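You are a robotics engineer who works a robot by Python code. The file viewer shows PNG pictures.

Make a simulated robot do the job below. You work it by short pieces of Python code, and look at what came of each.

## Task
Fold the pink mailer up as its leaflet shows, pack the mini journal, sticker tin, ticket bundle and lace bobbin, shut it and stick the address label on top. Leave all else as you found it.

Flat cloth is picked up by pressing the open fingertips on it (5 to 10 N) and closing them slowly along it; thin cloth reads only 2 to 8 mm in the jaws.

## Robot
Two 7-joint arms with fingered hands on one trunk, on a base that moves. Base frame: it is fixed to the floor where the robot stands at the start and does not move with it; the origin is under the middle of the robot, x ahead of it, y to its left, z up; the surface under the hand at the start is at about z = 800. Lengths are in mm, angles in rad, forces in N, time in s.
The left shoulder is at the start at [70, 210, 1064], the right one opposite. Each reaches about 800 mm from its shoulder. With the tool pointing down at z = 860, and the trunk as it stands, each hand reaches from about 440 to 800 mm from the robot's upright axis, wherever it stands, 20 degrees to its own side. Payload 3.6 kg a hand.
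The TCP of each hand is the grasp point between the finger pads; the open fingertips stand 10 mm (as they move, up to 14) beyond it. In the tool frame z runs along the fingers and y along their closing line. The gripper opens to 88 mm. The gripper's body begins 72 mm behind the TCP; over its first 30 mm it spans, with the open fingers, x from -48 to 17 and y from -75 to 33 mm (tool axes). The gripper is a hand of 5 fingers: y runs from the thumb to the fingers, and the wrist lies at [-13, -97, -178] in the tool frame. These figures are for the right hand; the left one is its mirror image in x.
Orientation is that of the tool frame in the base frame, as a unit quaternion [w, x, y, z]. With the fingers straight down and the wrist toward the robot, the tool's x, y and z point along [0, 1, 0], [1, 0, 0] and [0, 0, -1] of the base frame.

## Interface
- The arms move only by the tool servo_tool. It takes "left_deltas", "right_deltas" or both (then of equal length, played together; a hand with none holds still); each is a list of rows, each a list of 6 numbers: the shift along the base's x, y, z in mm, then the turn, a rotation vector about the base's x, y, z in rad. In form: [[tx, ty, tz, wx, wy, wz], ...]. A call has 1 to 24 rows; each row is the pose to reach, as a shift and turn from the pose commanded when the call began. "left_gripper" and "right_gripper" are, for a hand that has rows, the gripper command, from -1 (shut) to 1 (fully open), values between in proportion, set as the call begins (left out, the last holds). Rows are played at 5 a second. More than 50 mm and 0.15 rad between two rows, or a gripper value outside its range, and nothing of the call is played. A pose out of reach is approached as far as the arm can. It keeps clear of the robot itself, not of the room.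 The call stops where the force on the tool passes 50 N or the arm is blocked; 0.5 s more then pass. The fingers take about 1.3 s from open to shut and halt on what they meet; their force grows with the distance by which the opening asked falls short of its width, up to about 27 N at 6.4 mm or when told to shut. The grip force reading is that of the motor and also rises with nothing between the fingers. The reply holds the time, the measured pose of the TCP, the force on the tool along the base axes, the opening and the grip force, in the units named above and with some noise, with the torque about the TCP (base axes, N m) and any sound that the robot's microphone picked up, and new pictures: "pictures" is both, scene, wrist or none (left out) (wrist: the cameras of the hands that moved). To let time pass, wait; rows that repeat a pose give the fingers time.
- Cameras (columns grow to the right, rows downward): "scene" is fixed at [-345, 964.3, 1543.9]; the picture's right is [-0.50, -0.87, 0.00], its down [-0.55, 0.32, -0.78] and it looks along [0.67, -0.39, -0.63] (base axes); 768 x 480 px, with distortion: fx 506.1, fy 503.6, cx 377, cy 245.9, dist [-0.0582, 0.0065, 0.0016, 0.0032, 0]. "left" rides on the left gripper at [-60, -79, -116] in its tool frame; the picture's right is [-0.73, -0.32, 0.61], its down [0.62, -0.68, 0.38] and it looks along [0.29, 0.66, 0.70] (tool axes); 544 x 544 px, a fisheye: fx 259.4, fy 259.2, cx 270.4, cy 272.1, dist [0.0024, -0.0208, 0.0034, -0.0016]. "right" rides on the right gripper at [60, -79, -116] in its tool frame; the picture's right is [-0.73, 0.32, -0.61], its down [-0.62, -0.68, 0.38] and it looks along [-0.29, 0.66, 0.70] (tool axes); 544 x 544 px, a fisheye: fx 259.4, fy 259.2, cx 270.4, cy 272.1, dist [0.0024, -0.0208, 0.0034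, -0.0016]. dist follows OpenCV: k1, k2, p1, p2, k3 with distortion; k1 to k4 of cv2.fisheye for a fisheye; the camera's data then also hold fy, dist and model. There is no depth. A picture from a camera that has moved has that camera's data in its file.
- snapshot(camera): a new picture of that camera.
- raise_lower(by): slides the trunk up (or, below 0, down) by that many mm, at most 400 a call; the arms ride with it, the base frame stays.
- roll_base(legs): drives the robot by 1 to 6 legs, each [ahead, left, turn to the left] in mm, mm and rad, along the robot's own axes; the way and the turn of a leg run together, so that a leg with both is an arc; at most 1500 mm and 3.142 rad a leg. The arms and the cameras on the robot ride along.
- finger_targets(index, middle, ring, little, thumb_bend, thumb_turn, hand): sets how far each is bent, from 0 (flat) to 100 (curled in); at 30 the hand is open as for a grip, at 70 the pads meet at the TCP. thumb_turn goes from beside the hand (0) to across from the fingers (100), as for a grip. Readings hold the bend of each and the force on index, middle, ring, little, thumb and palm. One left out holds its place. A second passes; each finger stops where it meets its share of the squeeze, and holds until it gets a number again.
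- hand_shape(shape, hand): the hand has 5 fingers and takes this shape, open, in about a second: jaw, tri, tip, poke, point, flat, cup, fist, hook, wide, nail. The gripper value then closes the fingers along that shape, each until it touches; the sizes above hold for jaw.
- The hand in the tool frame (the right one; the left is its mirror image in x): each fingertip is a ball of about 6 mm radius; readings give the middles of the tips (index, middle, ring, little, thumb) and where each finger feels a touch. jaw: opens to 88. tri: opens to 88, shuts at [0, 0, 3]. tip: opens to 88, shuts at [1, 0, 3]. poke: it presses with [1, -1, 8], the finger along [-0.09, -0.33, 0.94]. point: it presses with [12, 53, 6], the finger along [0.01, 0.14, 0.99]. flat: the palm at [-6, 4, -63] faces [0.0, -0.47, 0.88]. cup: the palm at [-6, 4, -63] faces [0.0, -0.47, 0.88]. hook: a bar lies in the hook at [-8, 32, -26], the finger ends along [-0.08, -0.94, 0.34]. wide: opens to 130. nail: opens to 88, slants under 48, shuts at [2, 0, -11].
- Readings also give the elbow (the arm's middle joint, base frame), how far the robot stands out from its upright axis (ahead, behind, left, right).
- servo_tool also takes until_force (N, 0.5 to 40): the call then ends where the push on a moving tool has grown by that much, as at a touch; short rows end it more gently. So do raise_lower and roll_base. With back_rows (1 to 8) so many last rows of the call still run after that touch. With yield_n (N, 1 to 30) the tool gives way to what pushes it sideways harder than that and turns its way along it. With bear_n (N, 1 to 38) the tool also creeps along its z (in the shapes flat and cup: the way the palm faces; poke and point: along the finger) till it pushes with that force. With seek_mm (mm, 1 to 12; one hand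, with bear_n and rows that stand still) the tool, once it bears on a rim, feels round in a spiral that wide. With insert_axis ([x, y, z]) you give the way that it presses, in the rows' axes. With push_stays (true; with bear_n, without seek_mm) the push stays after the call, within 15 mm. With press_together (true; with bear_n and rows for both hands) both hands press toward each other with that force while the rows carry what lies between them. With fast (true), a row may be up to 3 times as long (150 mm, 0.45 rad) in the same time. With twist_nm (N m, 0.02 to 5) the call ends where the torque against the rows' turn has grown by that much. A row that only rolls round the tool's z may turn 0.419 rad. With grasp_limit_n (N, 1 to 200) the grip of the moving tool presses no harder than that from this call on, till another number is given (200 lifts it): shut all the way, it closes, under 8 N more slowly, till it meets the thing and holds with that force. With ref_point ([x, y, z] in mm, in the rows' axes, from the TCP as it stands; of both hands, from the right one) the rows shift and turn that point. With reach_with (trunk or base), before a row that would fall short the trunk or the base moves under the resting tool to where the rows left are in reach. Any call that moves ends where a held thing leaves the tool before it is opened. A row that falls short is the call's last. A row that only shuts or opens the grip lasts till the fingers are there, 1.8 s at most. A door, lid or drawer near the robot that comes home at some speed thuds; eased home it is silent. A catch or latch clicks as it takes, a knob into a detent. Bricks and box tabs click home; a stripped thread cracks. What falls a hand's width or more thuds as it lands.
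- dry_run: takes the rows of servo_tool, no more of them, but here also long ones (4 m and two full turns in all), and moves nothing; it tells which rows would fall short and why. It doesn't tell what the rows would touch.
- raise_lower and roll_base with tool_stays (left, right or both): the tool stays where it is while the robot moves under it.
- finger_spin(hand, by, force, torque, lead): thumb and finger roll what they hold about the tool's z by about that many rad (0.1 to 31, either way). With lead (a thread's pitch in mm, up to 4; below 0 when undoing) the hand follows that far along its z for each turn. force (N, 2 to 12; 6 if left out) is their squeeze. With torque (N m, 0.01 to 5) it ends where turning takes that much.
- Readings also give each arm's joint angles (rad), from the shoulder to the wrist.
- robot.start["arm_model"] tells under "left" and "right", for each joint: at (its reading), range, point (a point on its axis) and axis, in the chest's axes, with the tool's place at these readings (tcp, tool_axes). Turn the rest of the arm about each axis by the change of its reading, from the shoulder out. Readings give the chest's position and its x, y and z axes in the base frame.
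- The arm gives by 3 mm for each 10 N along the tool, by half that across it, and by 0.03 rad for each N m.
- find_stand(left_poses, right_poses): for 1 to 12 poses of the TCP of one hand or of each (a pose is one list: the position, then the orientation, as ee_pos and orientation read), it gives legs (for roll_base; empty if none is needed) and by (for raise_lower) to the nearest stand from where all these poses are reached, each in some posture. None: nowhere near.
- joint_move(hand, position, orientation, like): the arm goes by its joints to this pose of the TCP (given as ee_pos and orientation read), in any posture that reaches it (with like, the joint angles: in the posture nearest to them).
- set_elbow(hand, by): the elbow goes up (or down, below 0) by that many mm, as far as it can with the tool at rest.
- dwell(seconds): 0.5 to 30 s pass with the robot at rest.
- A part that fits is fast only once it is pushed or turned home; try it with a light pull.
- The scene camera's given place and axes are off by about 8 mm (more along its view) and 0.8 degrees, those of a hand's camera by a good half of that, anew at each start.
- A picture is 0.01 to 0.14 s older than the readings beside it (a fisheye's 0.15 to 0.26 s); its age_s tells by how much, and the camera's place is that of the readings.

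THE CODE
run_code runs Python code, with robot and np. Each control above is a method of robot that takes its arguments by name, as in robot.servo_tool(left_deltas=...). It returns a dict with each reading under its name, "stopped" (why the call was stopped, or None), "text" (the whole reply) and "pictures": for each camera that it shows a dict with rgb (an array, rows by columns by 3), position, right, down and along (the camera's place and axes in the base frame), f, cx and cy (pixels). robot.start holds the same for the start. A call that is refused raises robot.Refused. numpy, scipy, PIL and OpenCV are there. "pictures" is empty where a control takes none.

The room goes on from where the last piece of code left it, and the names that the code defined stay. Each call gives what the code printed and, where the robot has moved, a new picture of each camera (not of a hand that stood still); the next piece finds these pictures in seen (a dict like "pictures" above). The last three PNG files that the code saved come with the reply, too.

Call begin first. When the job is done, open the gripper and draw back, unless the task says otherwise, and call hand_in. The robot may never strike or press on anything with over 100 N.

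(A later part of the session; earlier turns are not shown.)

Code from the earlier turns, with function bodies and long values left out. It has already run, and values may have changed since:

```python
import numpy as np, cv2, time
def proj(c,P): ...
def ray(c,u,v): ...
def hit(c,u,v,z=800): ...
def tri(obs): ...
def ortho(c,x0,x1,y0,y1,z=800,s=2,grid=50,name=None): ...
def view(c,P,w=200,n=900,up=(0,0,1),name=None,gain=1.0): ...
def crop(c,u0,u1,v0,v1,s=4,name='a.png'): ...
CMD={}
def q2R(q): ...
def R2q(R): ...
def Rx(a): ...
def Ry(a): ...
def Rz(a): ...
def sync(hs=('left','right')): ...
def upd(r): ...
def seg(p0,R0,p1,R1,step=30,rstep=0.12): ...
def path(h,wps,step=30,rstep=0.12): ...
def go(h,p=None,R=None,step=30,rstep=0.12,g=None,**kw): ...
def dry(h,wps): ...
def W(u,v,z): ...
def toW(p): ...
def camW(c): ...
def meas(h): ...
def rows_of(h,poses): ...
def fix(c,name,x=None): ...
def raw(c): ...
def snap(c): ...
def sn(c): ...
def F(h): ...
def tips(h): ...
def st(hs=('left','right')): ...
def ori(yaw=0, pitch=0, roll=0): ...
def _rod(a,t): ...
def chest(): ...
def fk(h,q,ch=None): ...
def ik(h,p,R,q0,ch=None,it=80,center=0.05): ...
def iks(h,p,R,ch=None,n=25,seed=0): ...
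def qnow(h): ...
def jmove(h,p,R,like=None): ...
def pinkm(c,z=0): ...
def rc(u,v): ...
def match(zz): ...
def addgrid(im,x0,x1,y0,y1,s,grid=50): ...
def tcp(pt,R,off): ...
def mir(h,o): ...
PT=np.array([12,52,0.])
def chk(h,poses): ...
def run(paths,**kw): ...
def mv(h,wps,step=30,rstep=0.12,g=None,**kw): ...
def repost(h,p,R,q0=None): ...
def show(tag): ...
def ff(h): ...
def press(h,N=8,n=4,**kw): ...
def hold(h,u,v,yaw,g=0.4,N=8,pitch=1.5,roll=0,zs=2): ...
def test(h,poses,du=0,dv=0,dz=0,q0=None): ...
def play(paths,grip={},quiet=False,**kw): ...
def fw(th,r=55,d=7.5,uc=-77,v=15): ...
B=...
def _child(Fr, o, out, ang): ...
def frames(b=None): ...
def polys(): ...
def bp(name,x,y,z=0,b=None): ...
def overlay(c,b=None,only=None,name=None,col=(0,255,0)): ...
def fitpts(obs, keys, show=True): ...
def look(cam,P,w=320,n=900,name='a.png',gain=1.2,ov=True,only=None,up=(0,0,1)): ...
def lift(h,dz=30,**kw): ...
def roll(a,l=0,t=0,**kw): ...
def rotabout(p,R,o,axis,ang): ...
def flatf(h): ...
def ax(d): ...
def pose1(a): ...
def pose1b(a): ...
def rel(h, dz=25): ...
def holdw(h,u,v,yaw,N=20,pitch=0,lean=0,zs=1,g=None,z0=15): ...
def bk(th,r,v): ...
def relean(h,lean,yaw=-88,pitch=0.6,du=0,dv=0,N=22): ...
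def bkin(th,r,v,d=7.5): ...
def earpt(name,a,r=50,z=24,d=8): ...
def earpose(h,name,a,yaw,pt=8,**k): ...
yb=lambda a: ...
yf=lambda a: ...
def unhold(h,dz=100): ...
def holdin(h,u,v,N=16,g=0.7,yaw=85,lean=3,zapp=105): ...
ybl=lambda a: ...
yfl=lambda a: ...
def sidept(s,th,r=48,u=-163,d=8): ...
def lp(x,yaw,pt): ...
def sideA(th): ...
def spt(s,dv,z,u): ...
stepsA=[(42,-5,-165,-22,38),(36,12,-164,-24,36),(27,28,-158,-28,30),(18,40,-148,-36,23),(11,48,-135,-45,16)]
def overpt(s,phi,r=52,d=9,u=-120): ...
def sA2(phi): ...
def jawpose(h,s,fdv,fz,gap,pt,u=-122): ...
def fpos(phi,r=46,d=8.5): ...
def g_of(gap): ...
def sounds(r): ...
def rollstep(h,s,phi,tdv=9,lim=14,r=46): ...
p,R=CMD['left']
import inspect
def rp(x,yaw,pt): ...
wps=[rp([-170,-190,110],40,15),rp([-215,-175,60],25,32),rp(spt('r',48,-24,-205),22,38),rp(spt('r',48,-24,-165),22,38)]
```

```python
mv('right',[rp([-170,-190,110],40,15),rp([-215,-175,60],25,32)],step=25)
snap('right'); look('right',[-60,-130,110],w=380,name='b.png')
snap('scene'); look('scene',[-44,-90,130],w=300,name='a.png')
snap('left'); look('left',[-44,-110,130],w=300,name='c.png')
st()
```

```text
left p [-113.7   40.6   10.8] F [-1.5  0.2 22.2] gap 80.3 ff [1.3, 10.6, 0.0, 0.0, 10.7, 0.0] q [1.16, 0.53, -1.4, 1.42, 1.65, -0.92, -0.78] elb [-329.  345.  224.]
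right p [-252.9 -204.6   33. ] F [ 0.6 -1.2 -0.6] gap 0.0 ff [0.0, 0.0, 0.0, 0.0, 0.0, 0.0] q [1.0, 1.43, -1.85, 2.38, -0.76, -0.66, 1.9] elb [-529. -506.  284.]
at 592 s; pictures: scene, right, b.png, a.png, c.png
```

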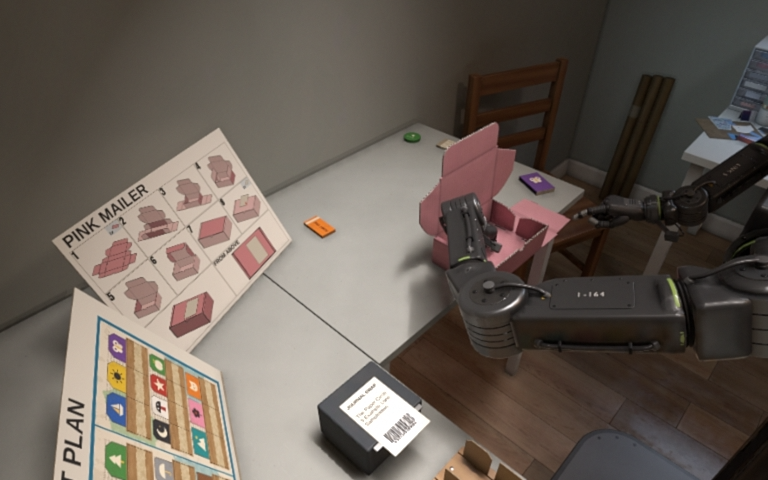

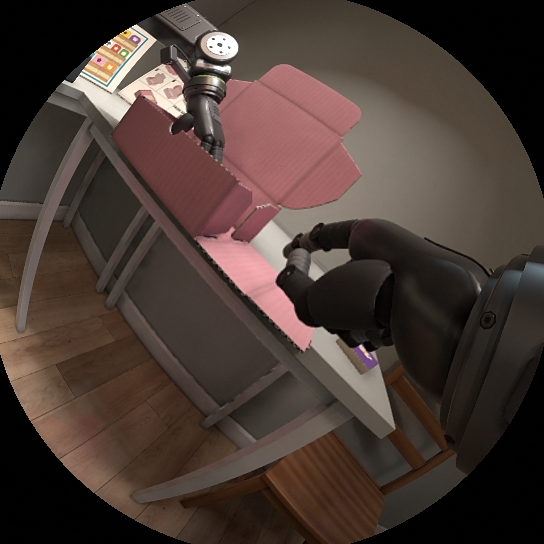

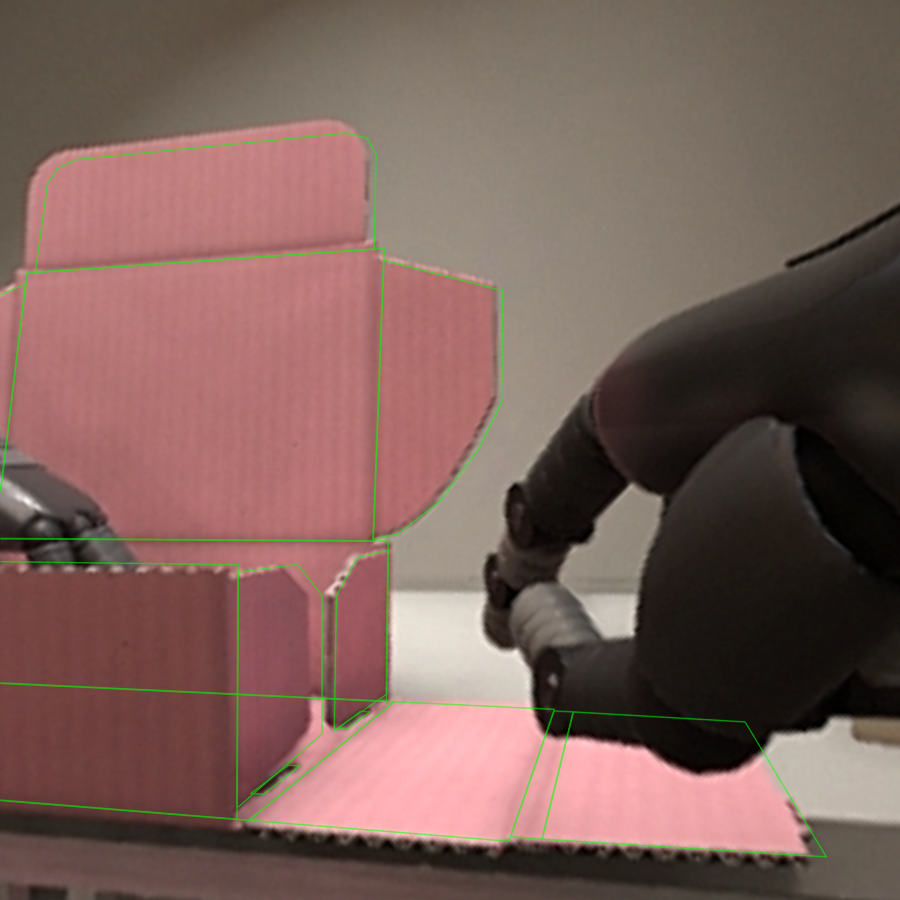

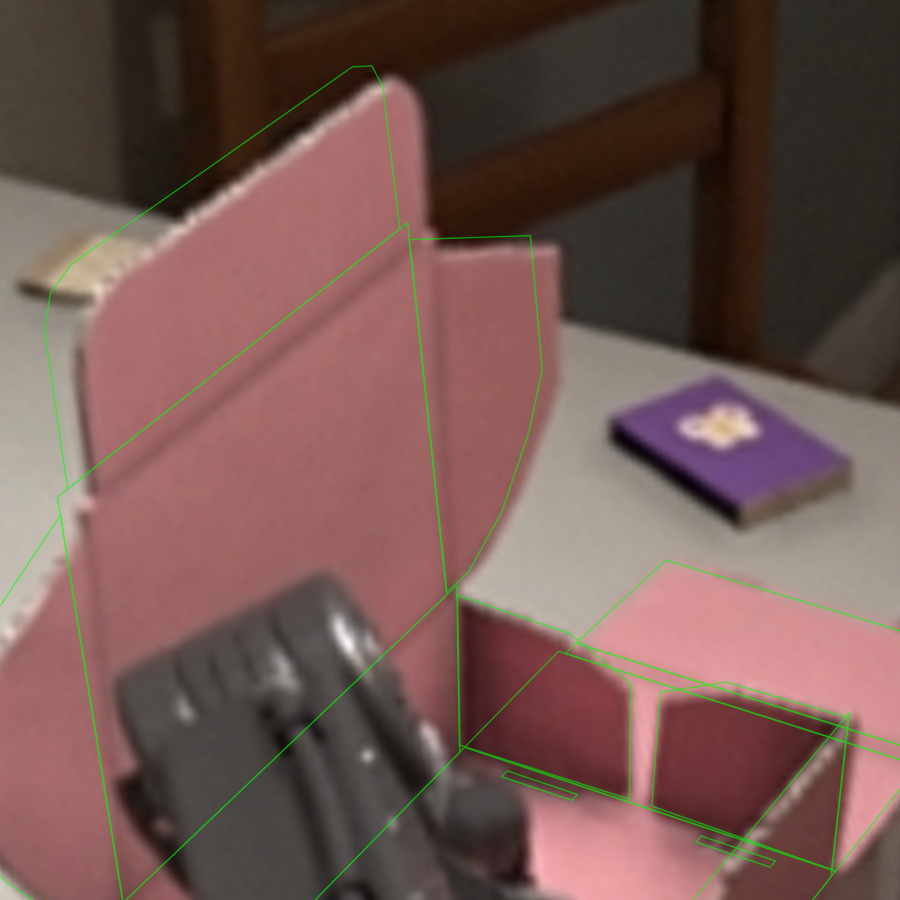

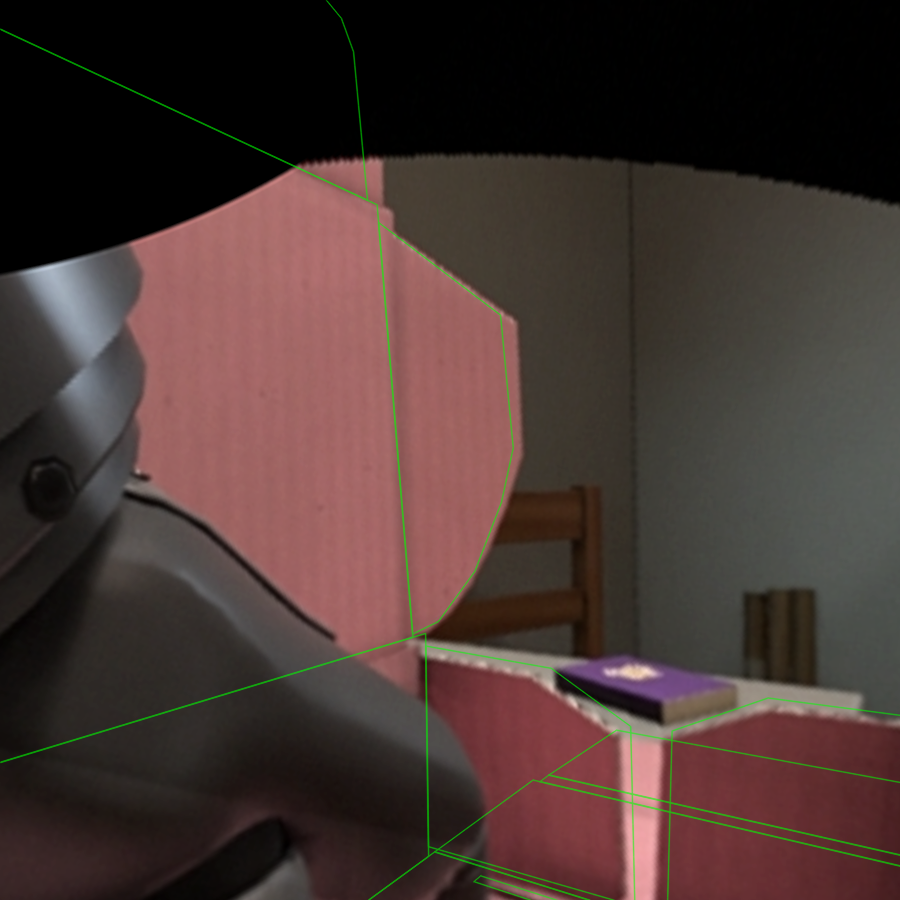

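```python
B['lid']=-1
mv('right',[rp([-170,-160,150],25,32),rp([-75,-138,172],25,32)],step=25)
for u in [-58,-48,-38,-28,-18]:
    mv('right',[rp([u,-138,172],25,32)],step=5)
    print(u,tips('right')[0],F('right'),ff('right'))
snap('scene'); look('scene',[-44,-90,130],w=300,name='b.png')
mv('right',[rp([-80,-138,172],25,32)],step=15)
snap('scene'); look('scene',[-44,-90,130],w=300,name='a.png')
snap('left'); look('left',[-44,-110,130],w=300,name='c.png')
st()
```

```text
-58 [ -58.3 -137.6  173.2] [-0.5  0.1 -0.3] [0.1 0.  0.  0.  0.  0. ]
-48 [ -47.3 -138.1  171.6] [-1.3  0.8  0. ] [0.5 0.1 0.  0.  0.1 0.1]
-38 [ -38.2 -139.1  170.9] [-0.7 -0.2 -0.7] [0.5 0.1 0.  0.  0.  0. ]
-28 [ -27.9 -138.9  171.1] [-1.8  0.7 -1.3] [1. 0. 0. 0. 0. 0.]
-18 [ -19.4 -138.3  171.7] [-1.3 -1.  -0.4] [1.3 0.  0.  0.1 0.1 0.1]
left p [-113.7   40.4   10.7] F [-0.5  0.7 25.2] gap 80.3 ff [1.4, 11.5, 0.1, 0.0, 11.7, 0.0] q [1.17, 0.54, -1.4, 1.42, 1.64, -0.92, -0.78] elb [-324.  348.  221.]
right p [-114.2 -168.6  144. ] F [ 0.4 -0.4 -0.5] gap 0.0 ff [0.0, 0.1, 0.0, 0.1, 0.0, 0.0] q [1.49, 1.18, -1.77, 2.18, 0.18, -0.58, 1.38] elb [-443. -481.  303.]
at 602 s; pictures: scene, right, b.png, a.png, c.png
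```

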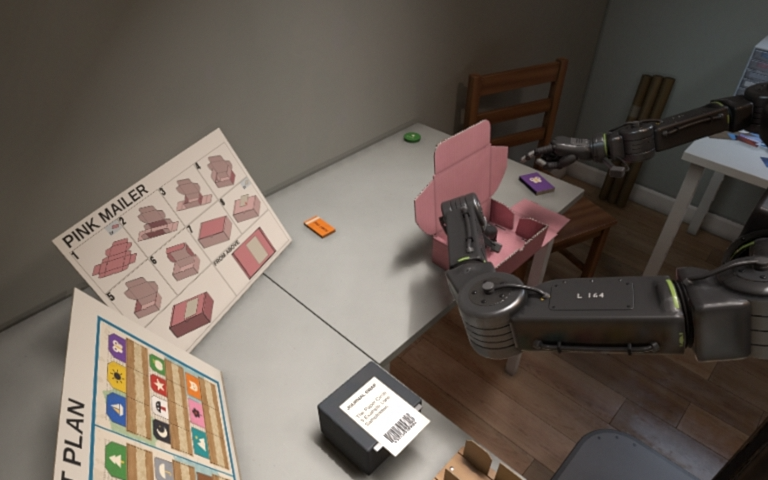

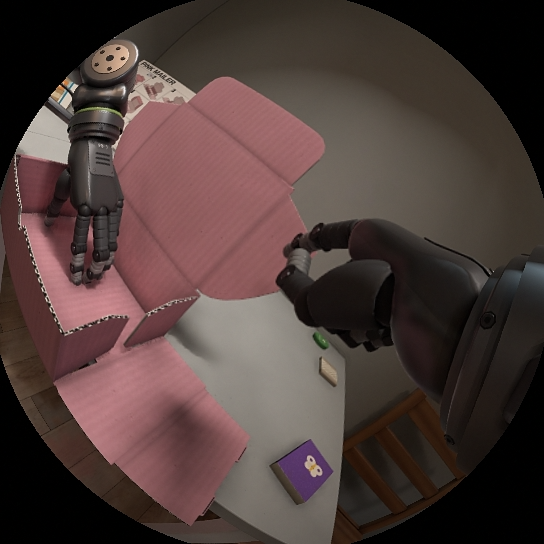

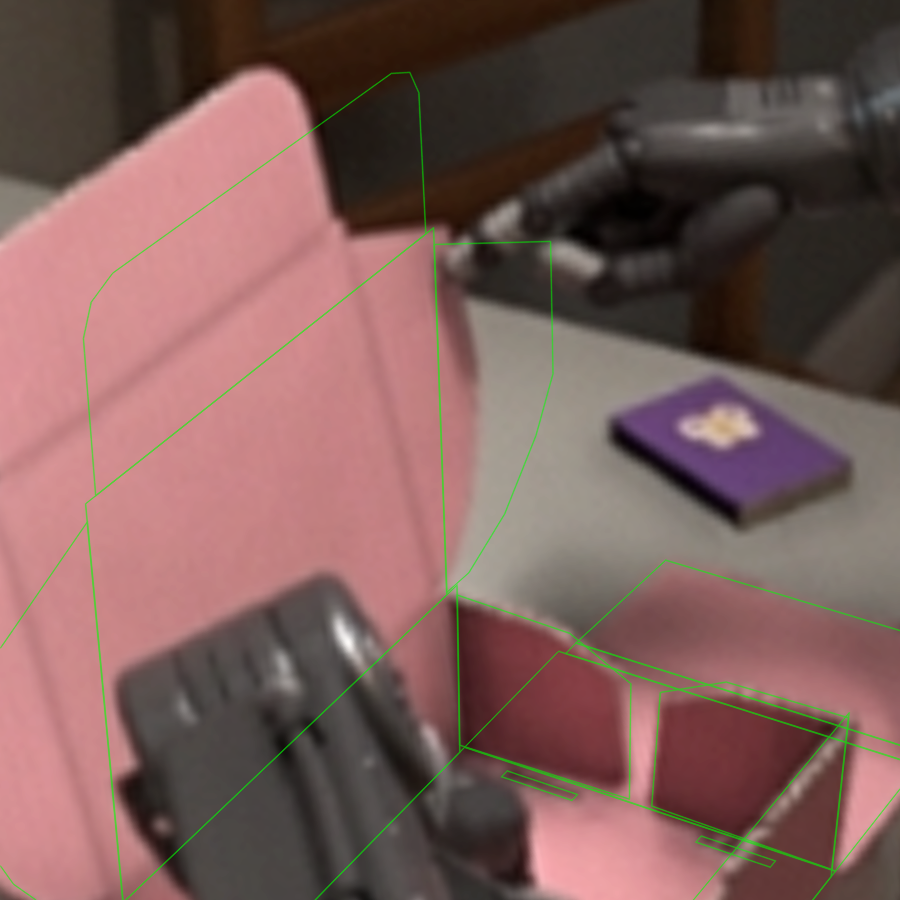

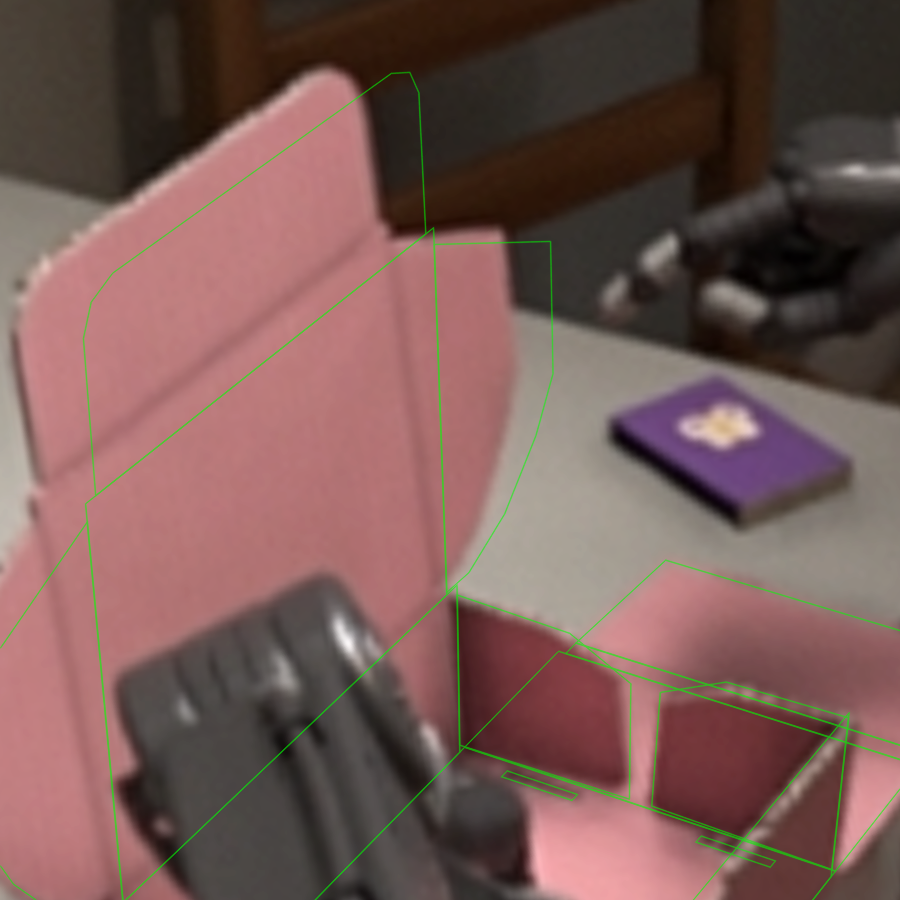

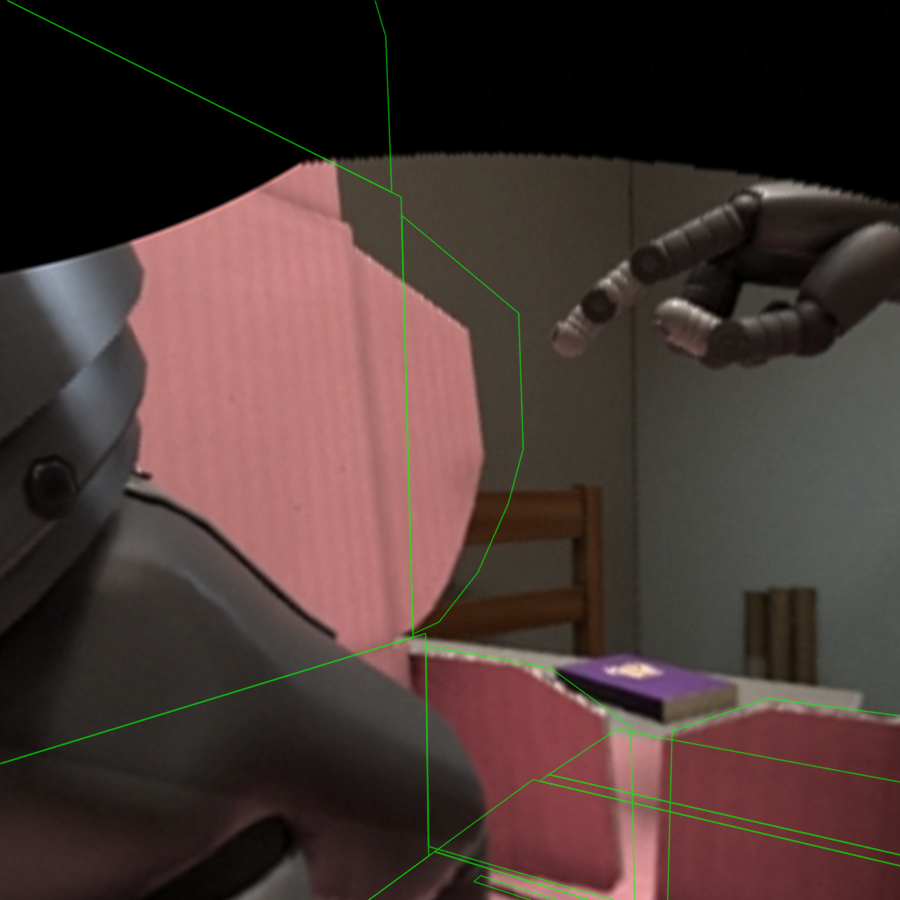

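```python
B['lid']=-7; B['back']=87
mv('right',[rp([-150,-160,150],25,32),rp([-215,-175,60],25,32),rp(spt('r',48,-24,-210),22,38)],step=25)
r=mv('right',[rp(spt('r',48,-24,-165),22,38)],step=6,until_force=3)
print(tips('right')[0],F('right'),ff('right'))
snap('right'); look('right',[-150,-140,0],w=260,name='b.png')
st()
```

```text
[-166.1 -148.4  -25.3] [-1.  -0.7 -2. ] [1.1 0.1 0.  0.1 0.  0.1]
left p [-113.7   40.4   10.7] F [-0.8 -1.  23.4] gap 80.3 ff [1.5, 11.3, 0.0, 0.1, 11.4, 0.0] q [1.18, 0.54, -1.4, 1.43, 1.65, -0.93, -0.77] elb [-327.  345.  217.]
right p [-199.9 -175.3  -56.6] F [-1.  -0.7 -2. ] gap 0.0 ff [1.1, 0.1, 0.0, 0.1, 0.0, 0.1] q [0.9, 1.08, -1.89, 2.01, -1.0, -0.85, 2.15] elb [-456. -463.  206.]
at 607 s; pictures: scene, right, b.png
```

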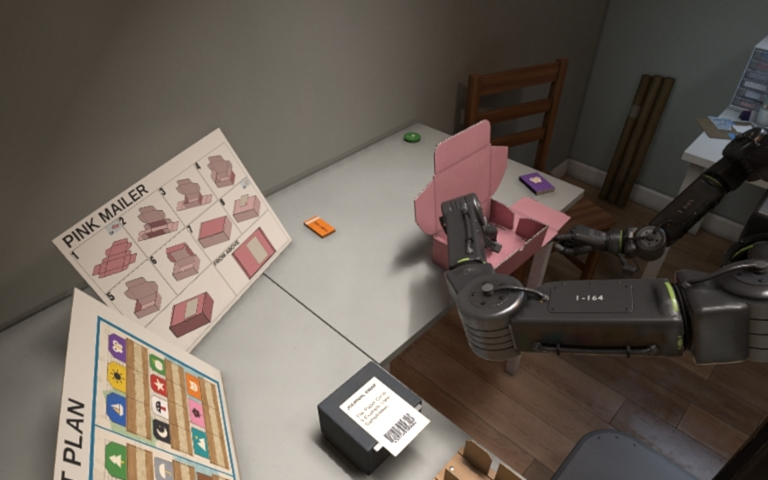

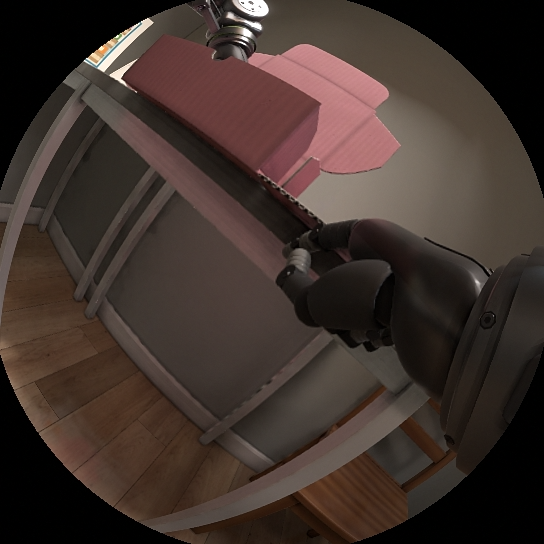

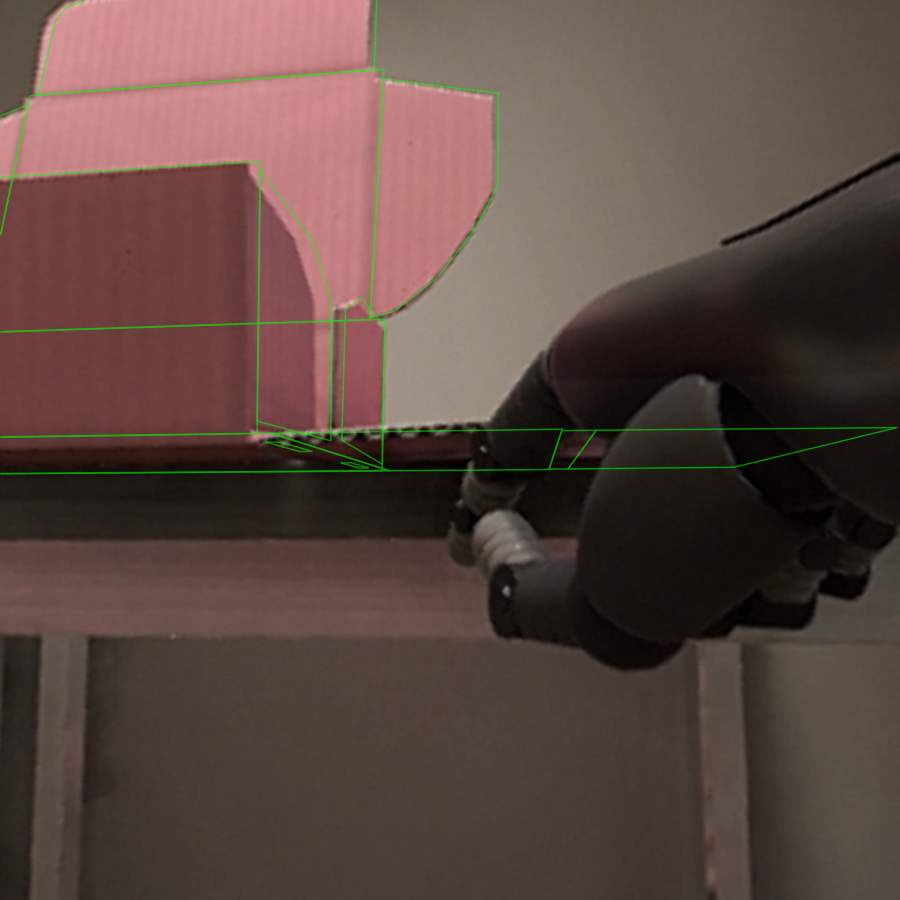

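```python
B['v']=8.5
for dv,z,u,y,p in stepsA[:3]:
    r=mv('right',[rp(spt('r',dv,z,u),-y,p)],step=5,rstep=0.04)
    print(dv,z,tips('right')[0],F('right'),ff('right'),F('left'))
    if r['stopped'] or np.linalg.norm(F('right'))>8: break
snap('scene'); look('scene',[-100,-90,60],w=360,name='a.png')
snap('right'); look('right',[-130,-130,50],w=300,name='b.png')
snap('left'); look('left',[-100,-110,70],w=320,name='c.png')
st()
```

```text
42 -5 [-165.7 -141.8   -4.8] [-1.5 -2.1 -2.3] [2.9 0.  0.  0.1 0.  0. ] [-1.1  0.4 24.5]
36 12 [-163.5 -136.8   12.2] [-2.1 -2.  -1.8] [1.9 0.1 0.1 0.  0.  0. ] [-0.5  0.5 23.8]
27 28 [-157.2 -129.2   27.8] [-0.8 -0.6 -0.8] [1.5 0.  0.  0.  0.  0. ] [-1.2  0.1 24. ]
left p [-113.5   40.2   10.7] F [-1.2  0.1 24. ] gap 80.3 ff [1.5, 11.7, 0.0, 0.1, 11.0, 0.0] q [1.17, 0.54, -1.4, 1.43, 1.65, -0.93, -0.77] elb [-324.  347.  223.]
right p [-192.4 -159.4    1.7] F [-0.8 -0.6 -0.8] gap 80.6 ff [1.5, 0.0, 0.0, 0.0, 0.0, 0.0] q [1.15, 1.16, -1.92, 2.18, -0.55, -0.65, 1.82] elb [-454. -478.  257.]
at 612 s; pictures: scene, right, a.png, b.png, c.png
```

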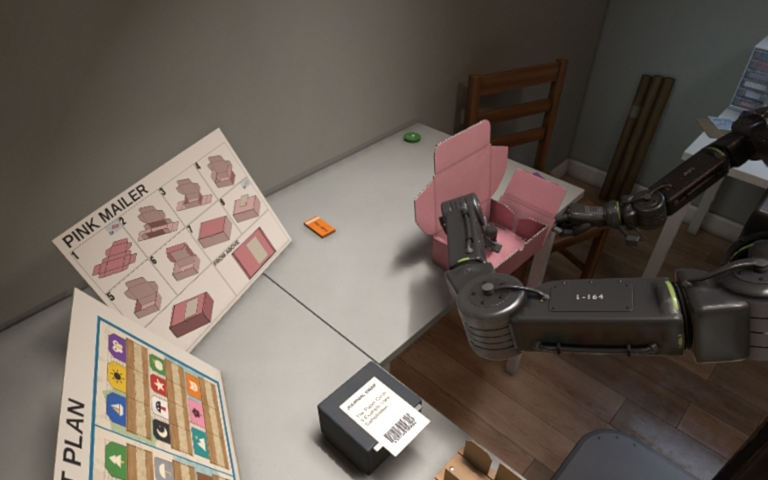

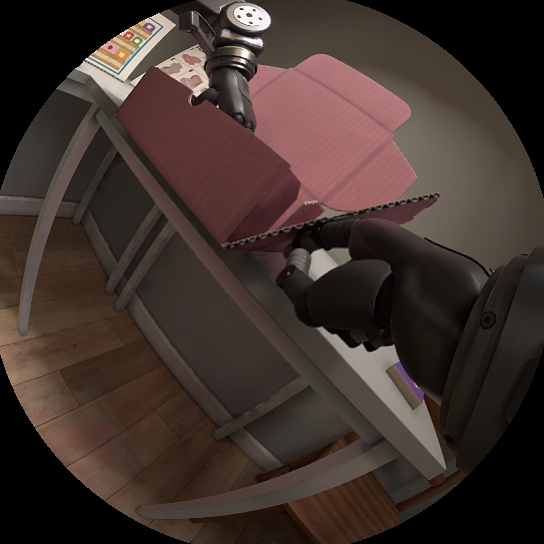

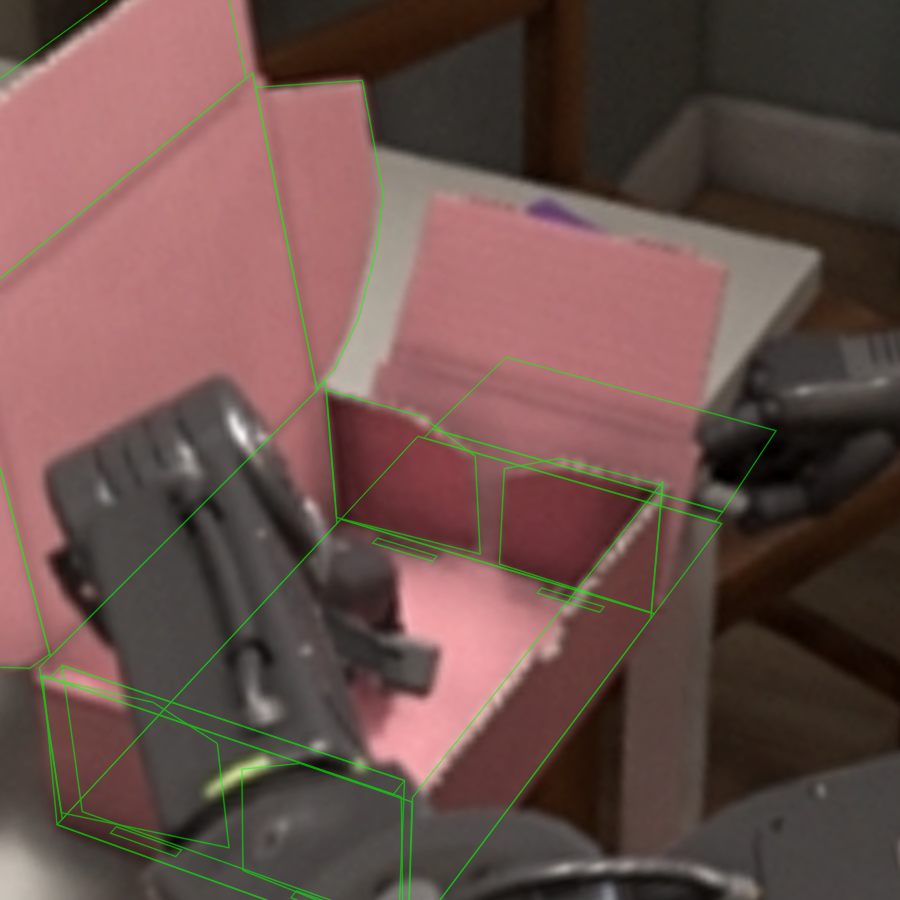

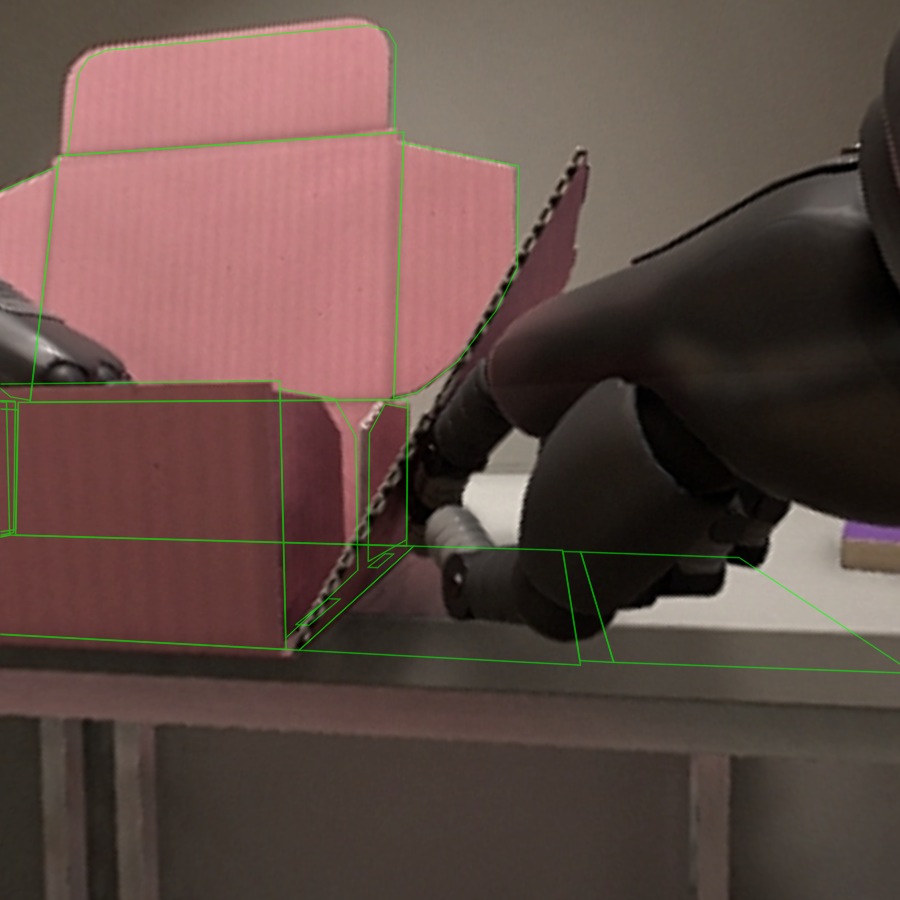

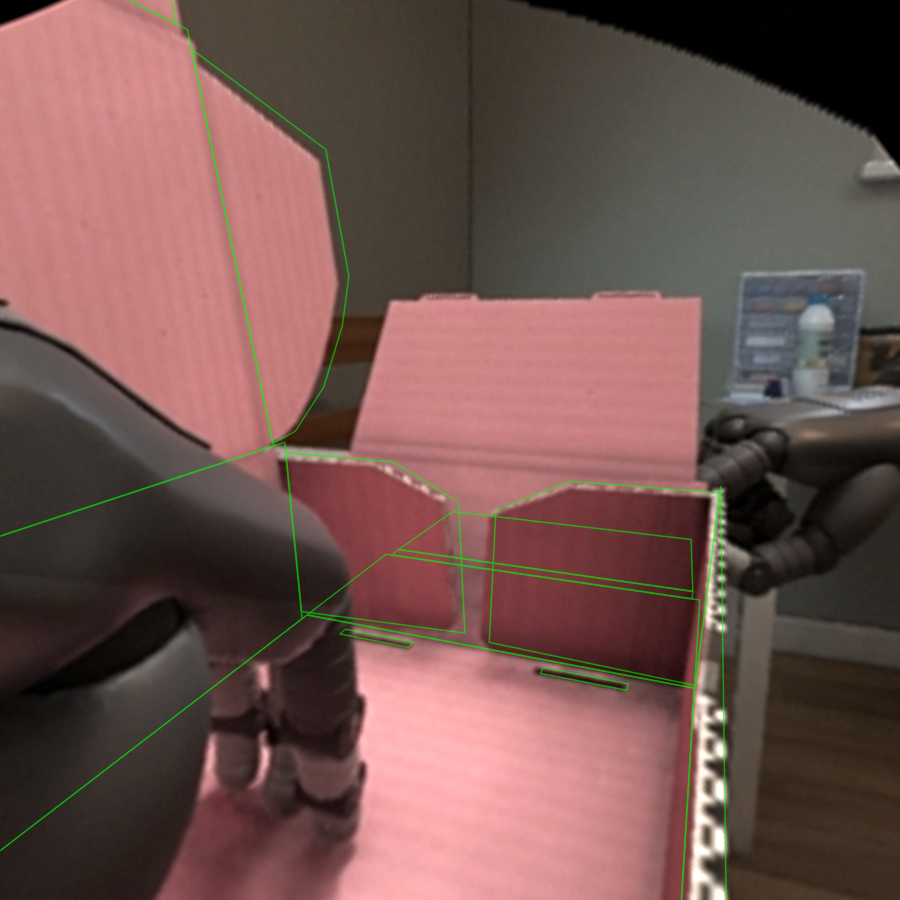

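```python
for dv,z,u,y,p in stepsA[3:]:
    r=mv('right',[rp(spt('r',dv,z,u),-y,p)],step=5,rstep=0.04)
    print(dv,z,tips('right')[0],F('right'),ff('right'),F('left'))
    if r['stopped'] or np.linalg.norm(F('right'))>8: break
B['sr']=85
snap('scene'); look('scene',[-100,-90,60],w=360,name='a.png')
snap('right'); look('right',[-130,-110,60],w=300,name='b.png')
snap('left'); look('left',[-100,-110,70],w=320,name='c.png')
st()
```

```text
18 40 [-149.5 -121.9   38. ] [-1.2 -2.6 -0.8] [2.2 0.  0.  0.1 0.  0. ] [-0.7 -0.3 24.9]
11 48 [-135.1 -111.7   47.5] [-0.6 -2.6 -1. ] [2.  0.  0.1 0.  0.  0. ] [-1.2  0.5 24.4]
left p [-113.6   40.3   10.6] F [-1.2  0.5 24.4] gap 80.3 ff [1.4, 11.7, 0.0, 0.1, 11.0, 0.0] q [1.17, 0.54, -1.4, 1.43, 1.65, -0.92, -0.77] elb [-324.  347.  223.]
right p [-162.9 -155.9   33.2] F [-0.6 -2.6 -1. ] gap 80.6 ff [2.0, 0.0, 0.1, 0.0, 0.0, 0.0] q [1.8, 1.0, -2.37, 2.03, 0.2, -0.21, 1.35] elb [-400. -453.  345.]
at 615 s; pictures: scene, right, a.png, b.png, c.png
```

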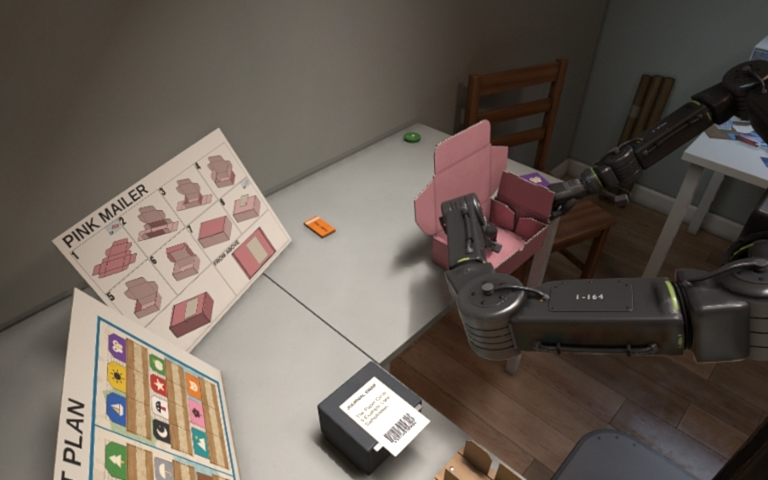

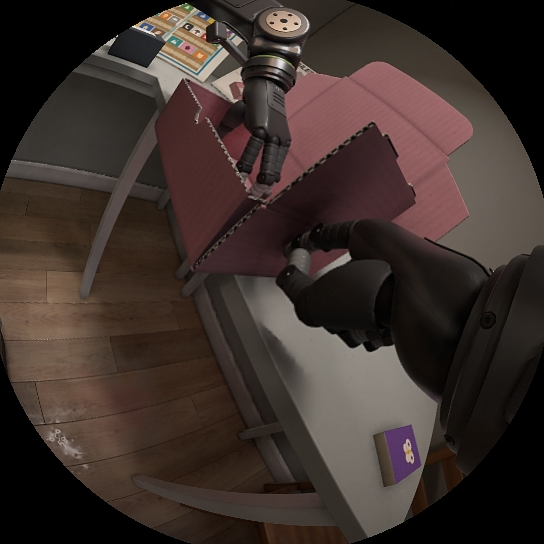

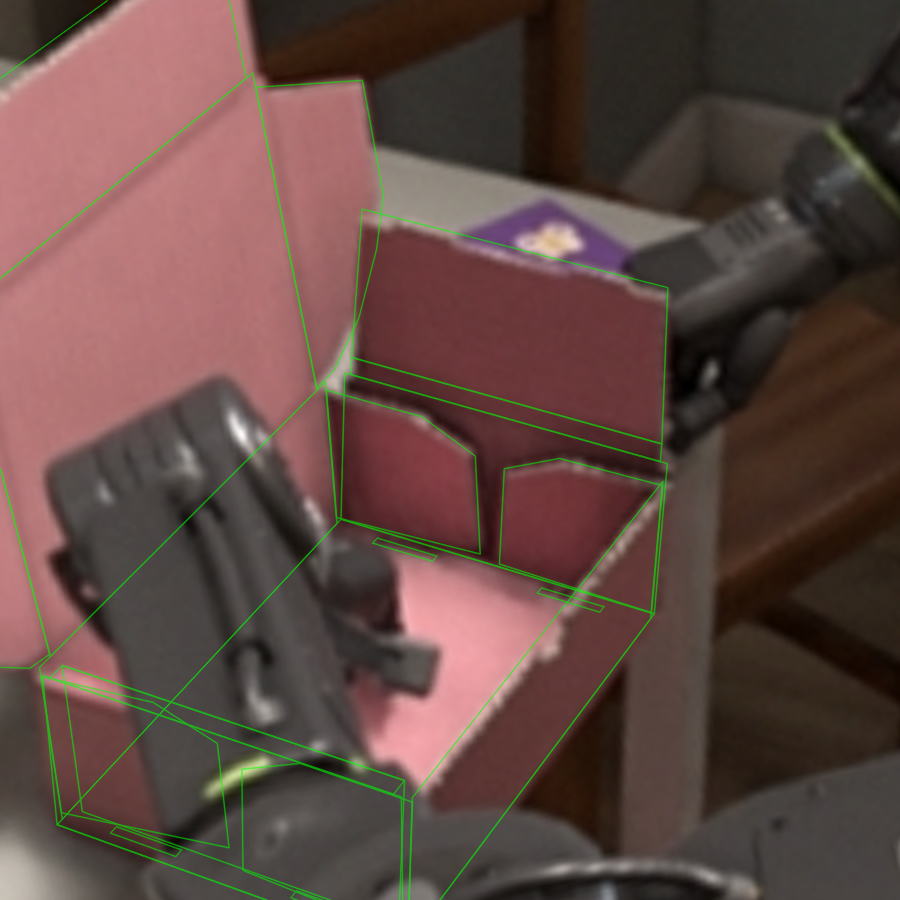

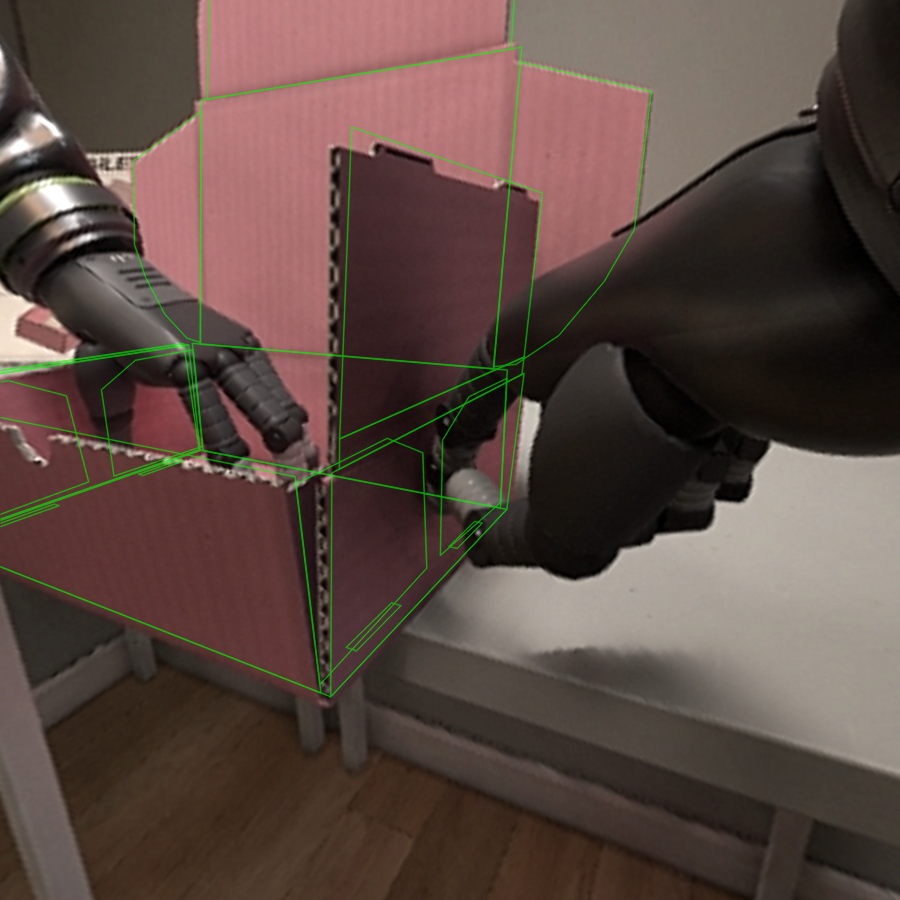

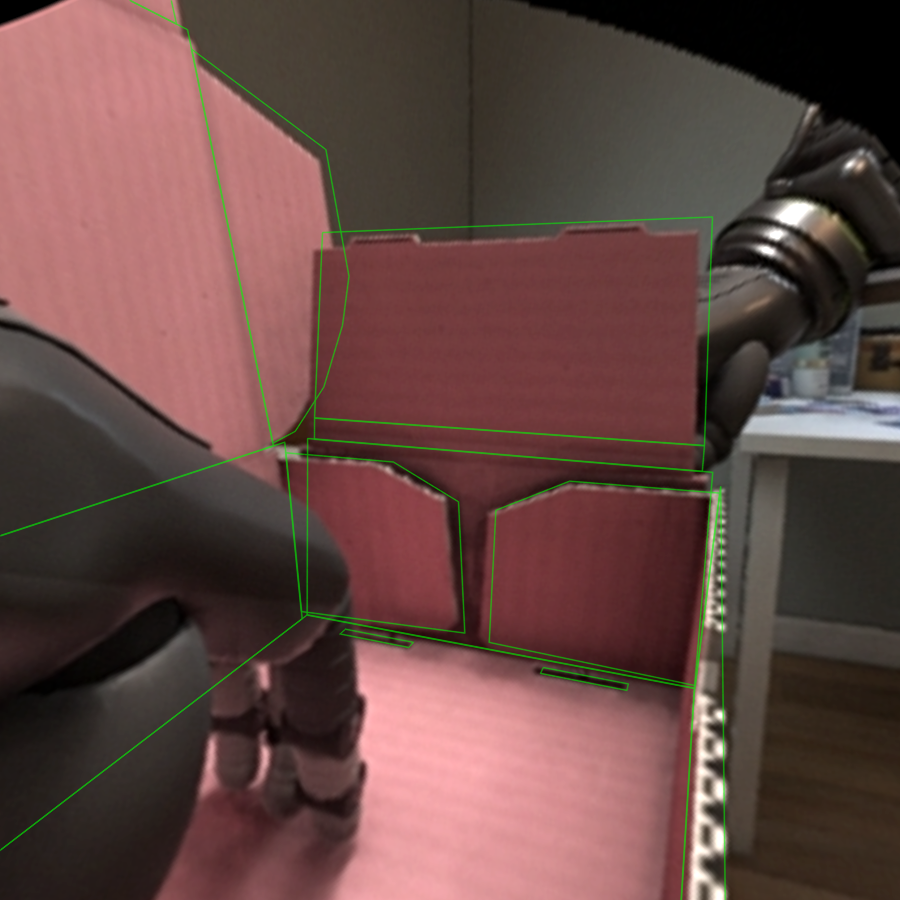

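```python
r=mv('right',[rp(spt('r',8,52,-130),50,15),rp(spt('r',8,85,-125),56,14)],step=6,rstep=0.04)
print(tips('right')[0],F('right'),ff('right'),F('left'))
for phi in [0,20,40,60]:
    y=np.interp(phi,[0,100],[60,68]); p=np.interp(phi,[0,100],[14,0])
    r=mv('right',[rp(overpt('r',phi),y,p)],step=6,rstep=0.04)
    print(phi,tips('right')[0],F('right'),ff('right'),F('left'))
    if r['stopped'] or r.get('short') or np.linalg.norm(F('right'))>12: break
B['sr']=90; B['tr']=30; B['ir']=30
snap('scene'); look('scene',[-100,-90,60],w=360,name='a.png')
snap('right'); look('right',[-130,-80,80],w=300,name='b.png')
snap('left'); look('left',[-100,-110,70],w=320,name='c.png')
st()
```

```text
[-125.6 -108.7   83.5] [-0.8 -0.7 -0.7] [0.9 0.1 0.1 0.1 0.  0. ] [-0.1  0.4 24.1]
0 [-119.7 -109.2  123.3] [ 0.6 -0.5 -0.6] [0.6 0.  0.  0.  0.  0. ] [-1.3 -0.3 23.5]
20 [-119.3  -90.7  122.5] [-1.5 -2.3  0.1] [1.7 0.  0.  0.  0.  0.1] [-0.8  0.2 23.6]
40 [-121.4  -74.2  118.2] [ 0.4 -2.5  0.8] [2.4 0.  0.  0.1 0.  0.1] [-0.9  0.1 24.1]
60 [-120.3  -54.7  106.5] [0.3 0.  1. ] [2.1 0.  0.  0.  0.1 0.1] [-0.1 -0.2 24.7]
left p [-113.6   40.4   10.6] F [-0.1 -0.2 24.7] gap 80.3 ff [1.3, 11.2, 0.1, 0.0, 11.1, 0.0] q [1.17, 0.54, -1.4, 1.43, 1.64, -0.92, -0.77] elb [-326.  348.  220.]
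right p [-132.5 -109.7  100.9] F [0.3 0.  1. ] gap 0.0 ff [2.1, 0.0, 0.0, 0.0, 0.1, 0.1] q [2.13, 0.6, -2.56, 1.79, -0.28, 0.27, 2.04] elb [-349. -369.  443.]
at 623 s; pictures: scene, right, a.png, b.png, c.png
```

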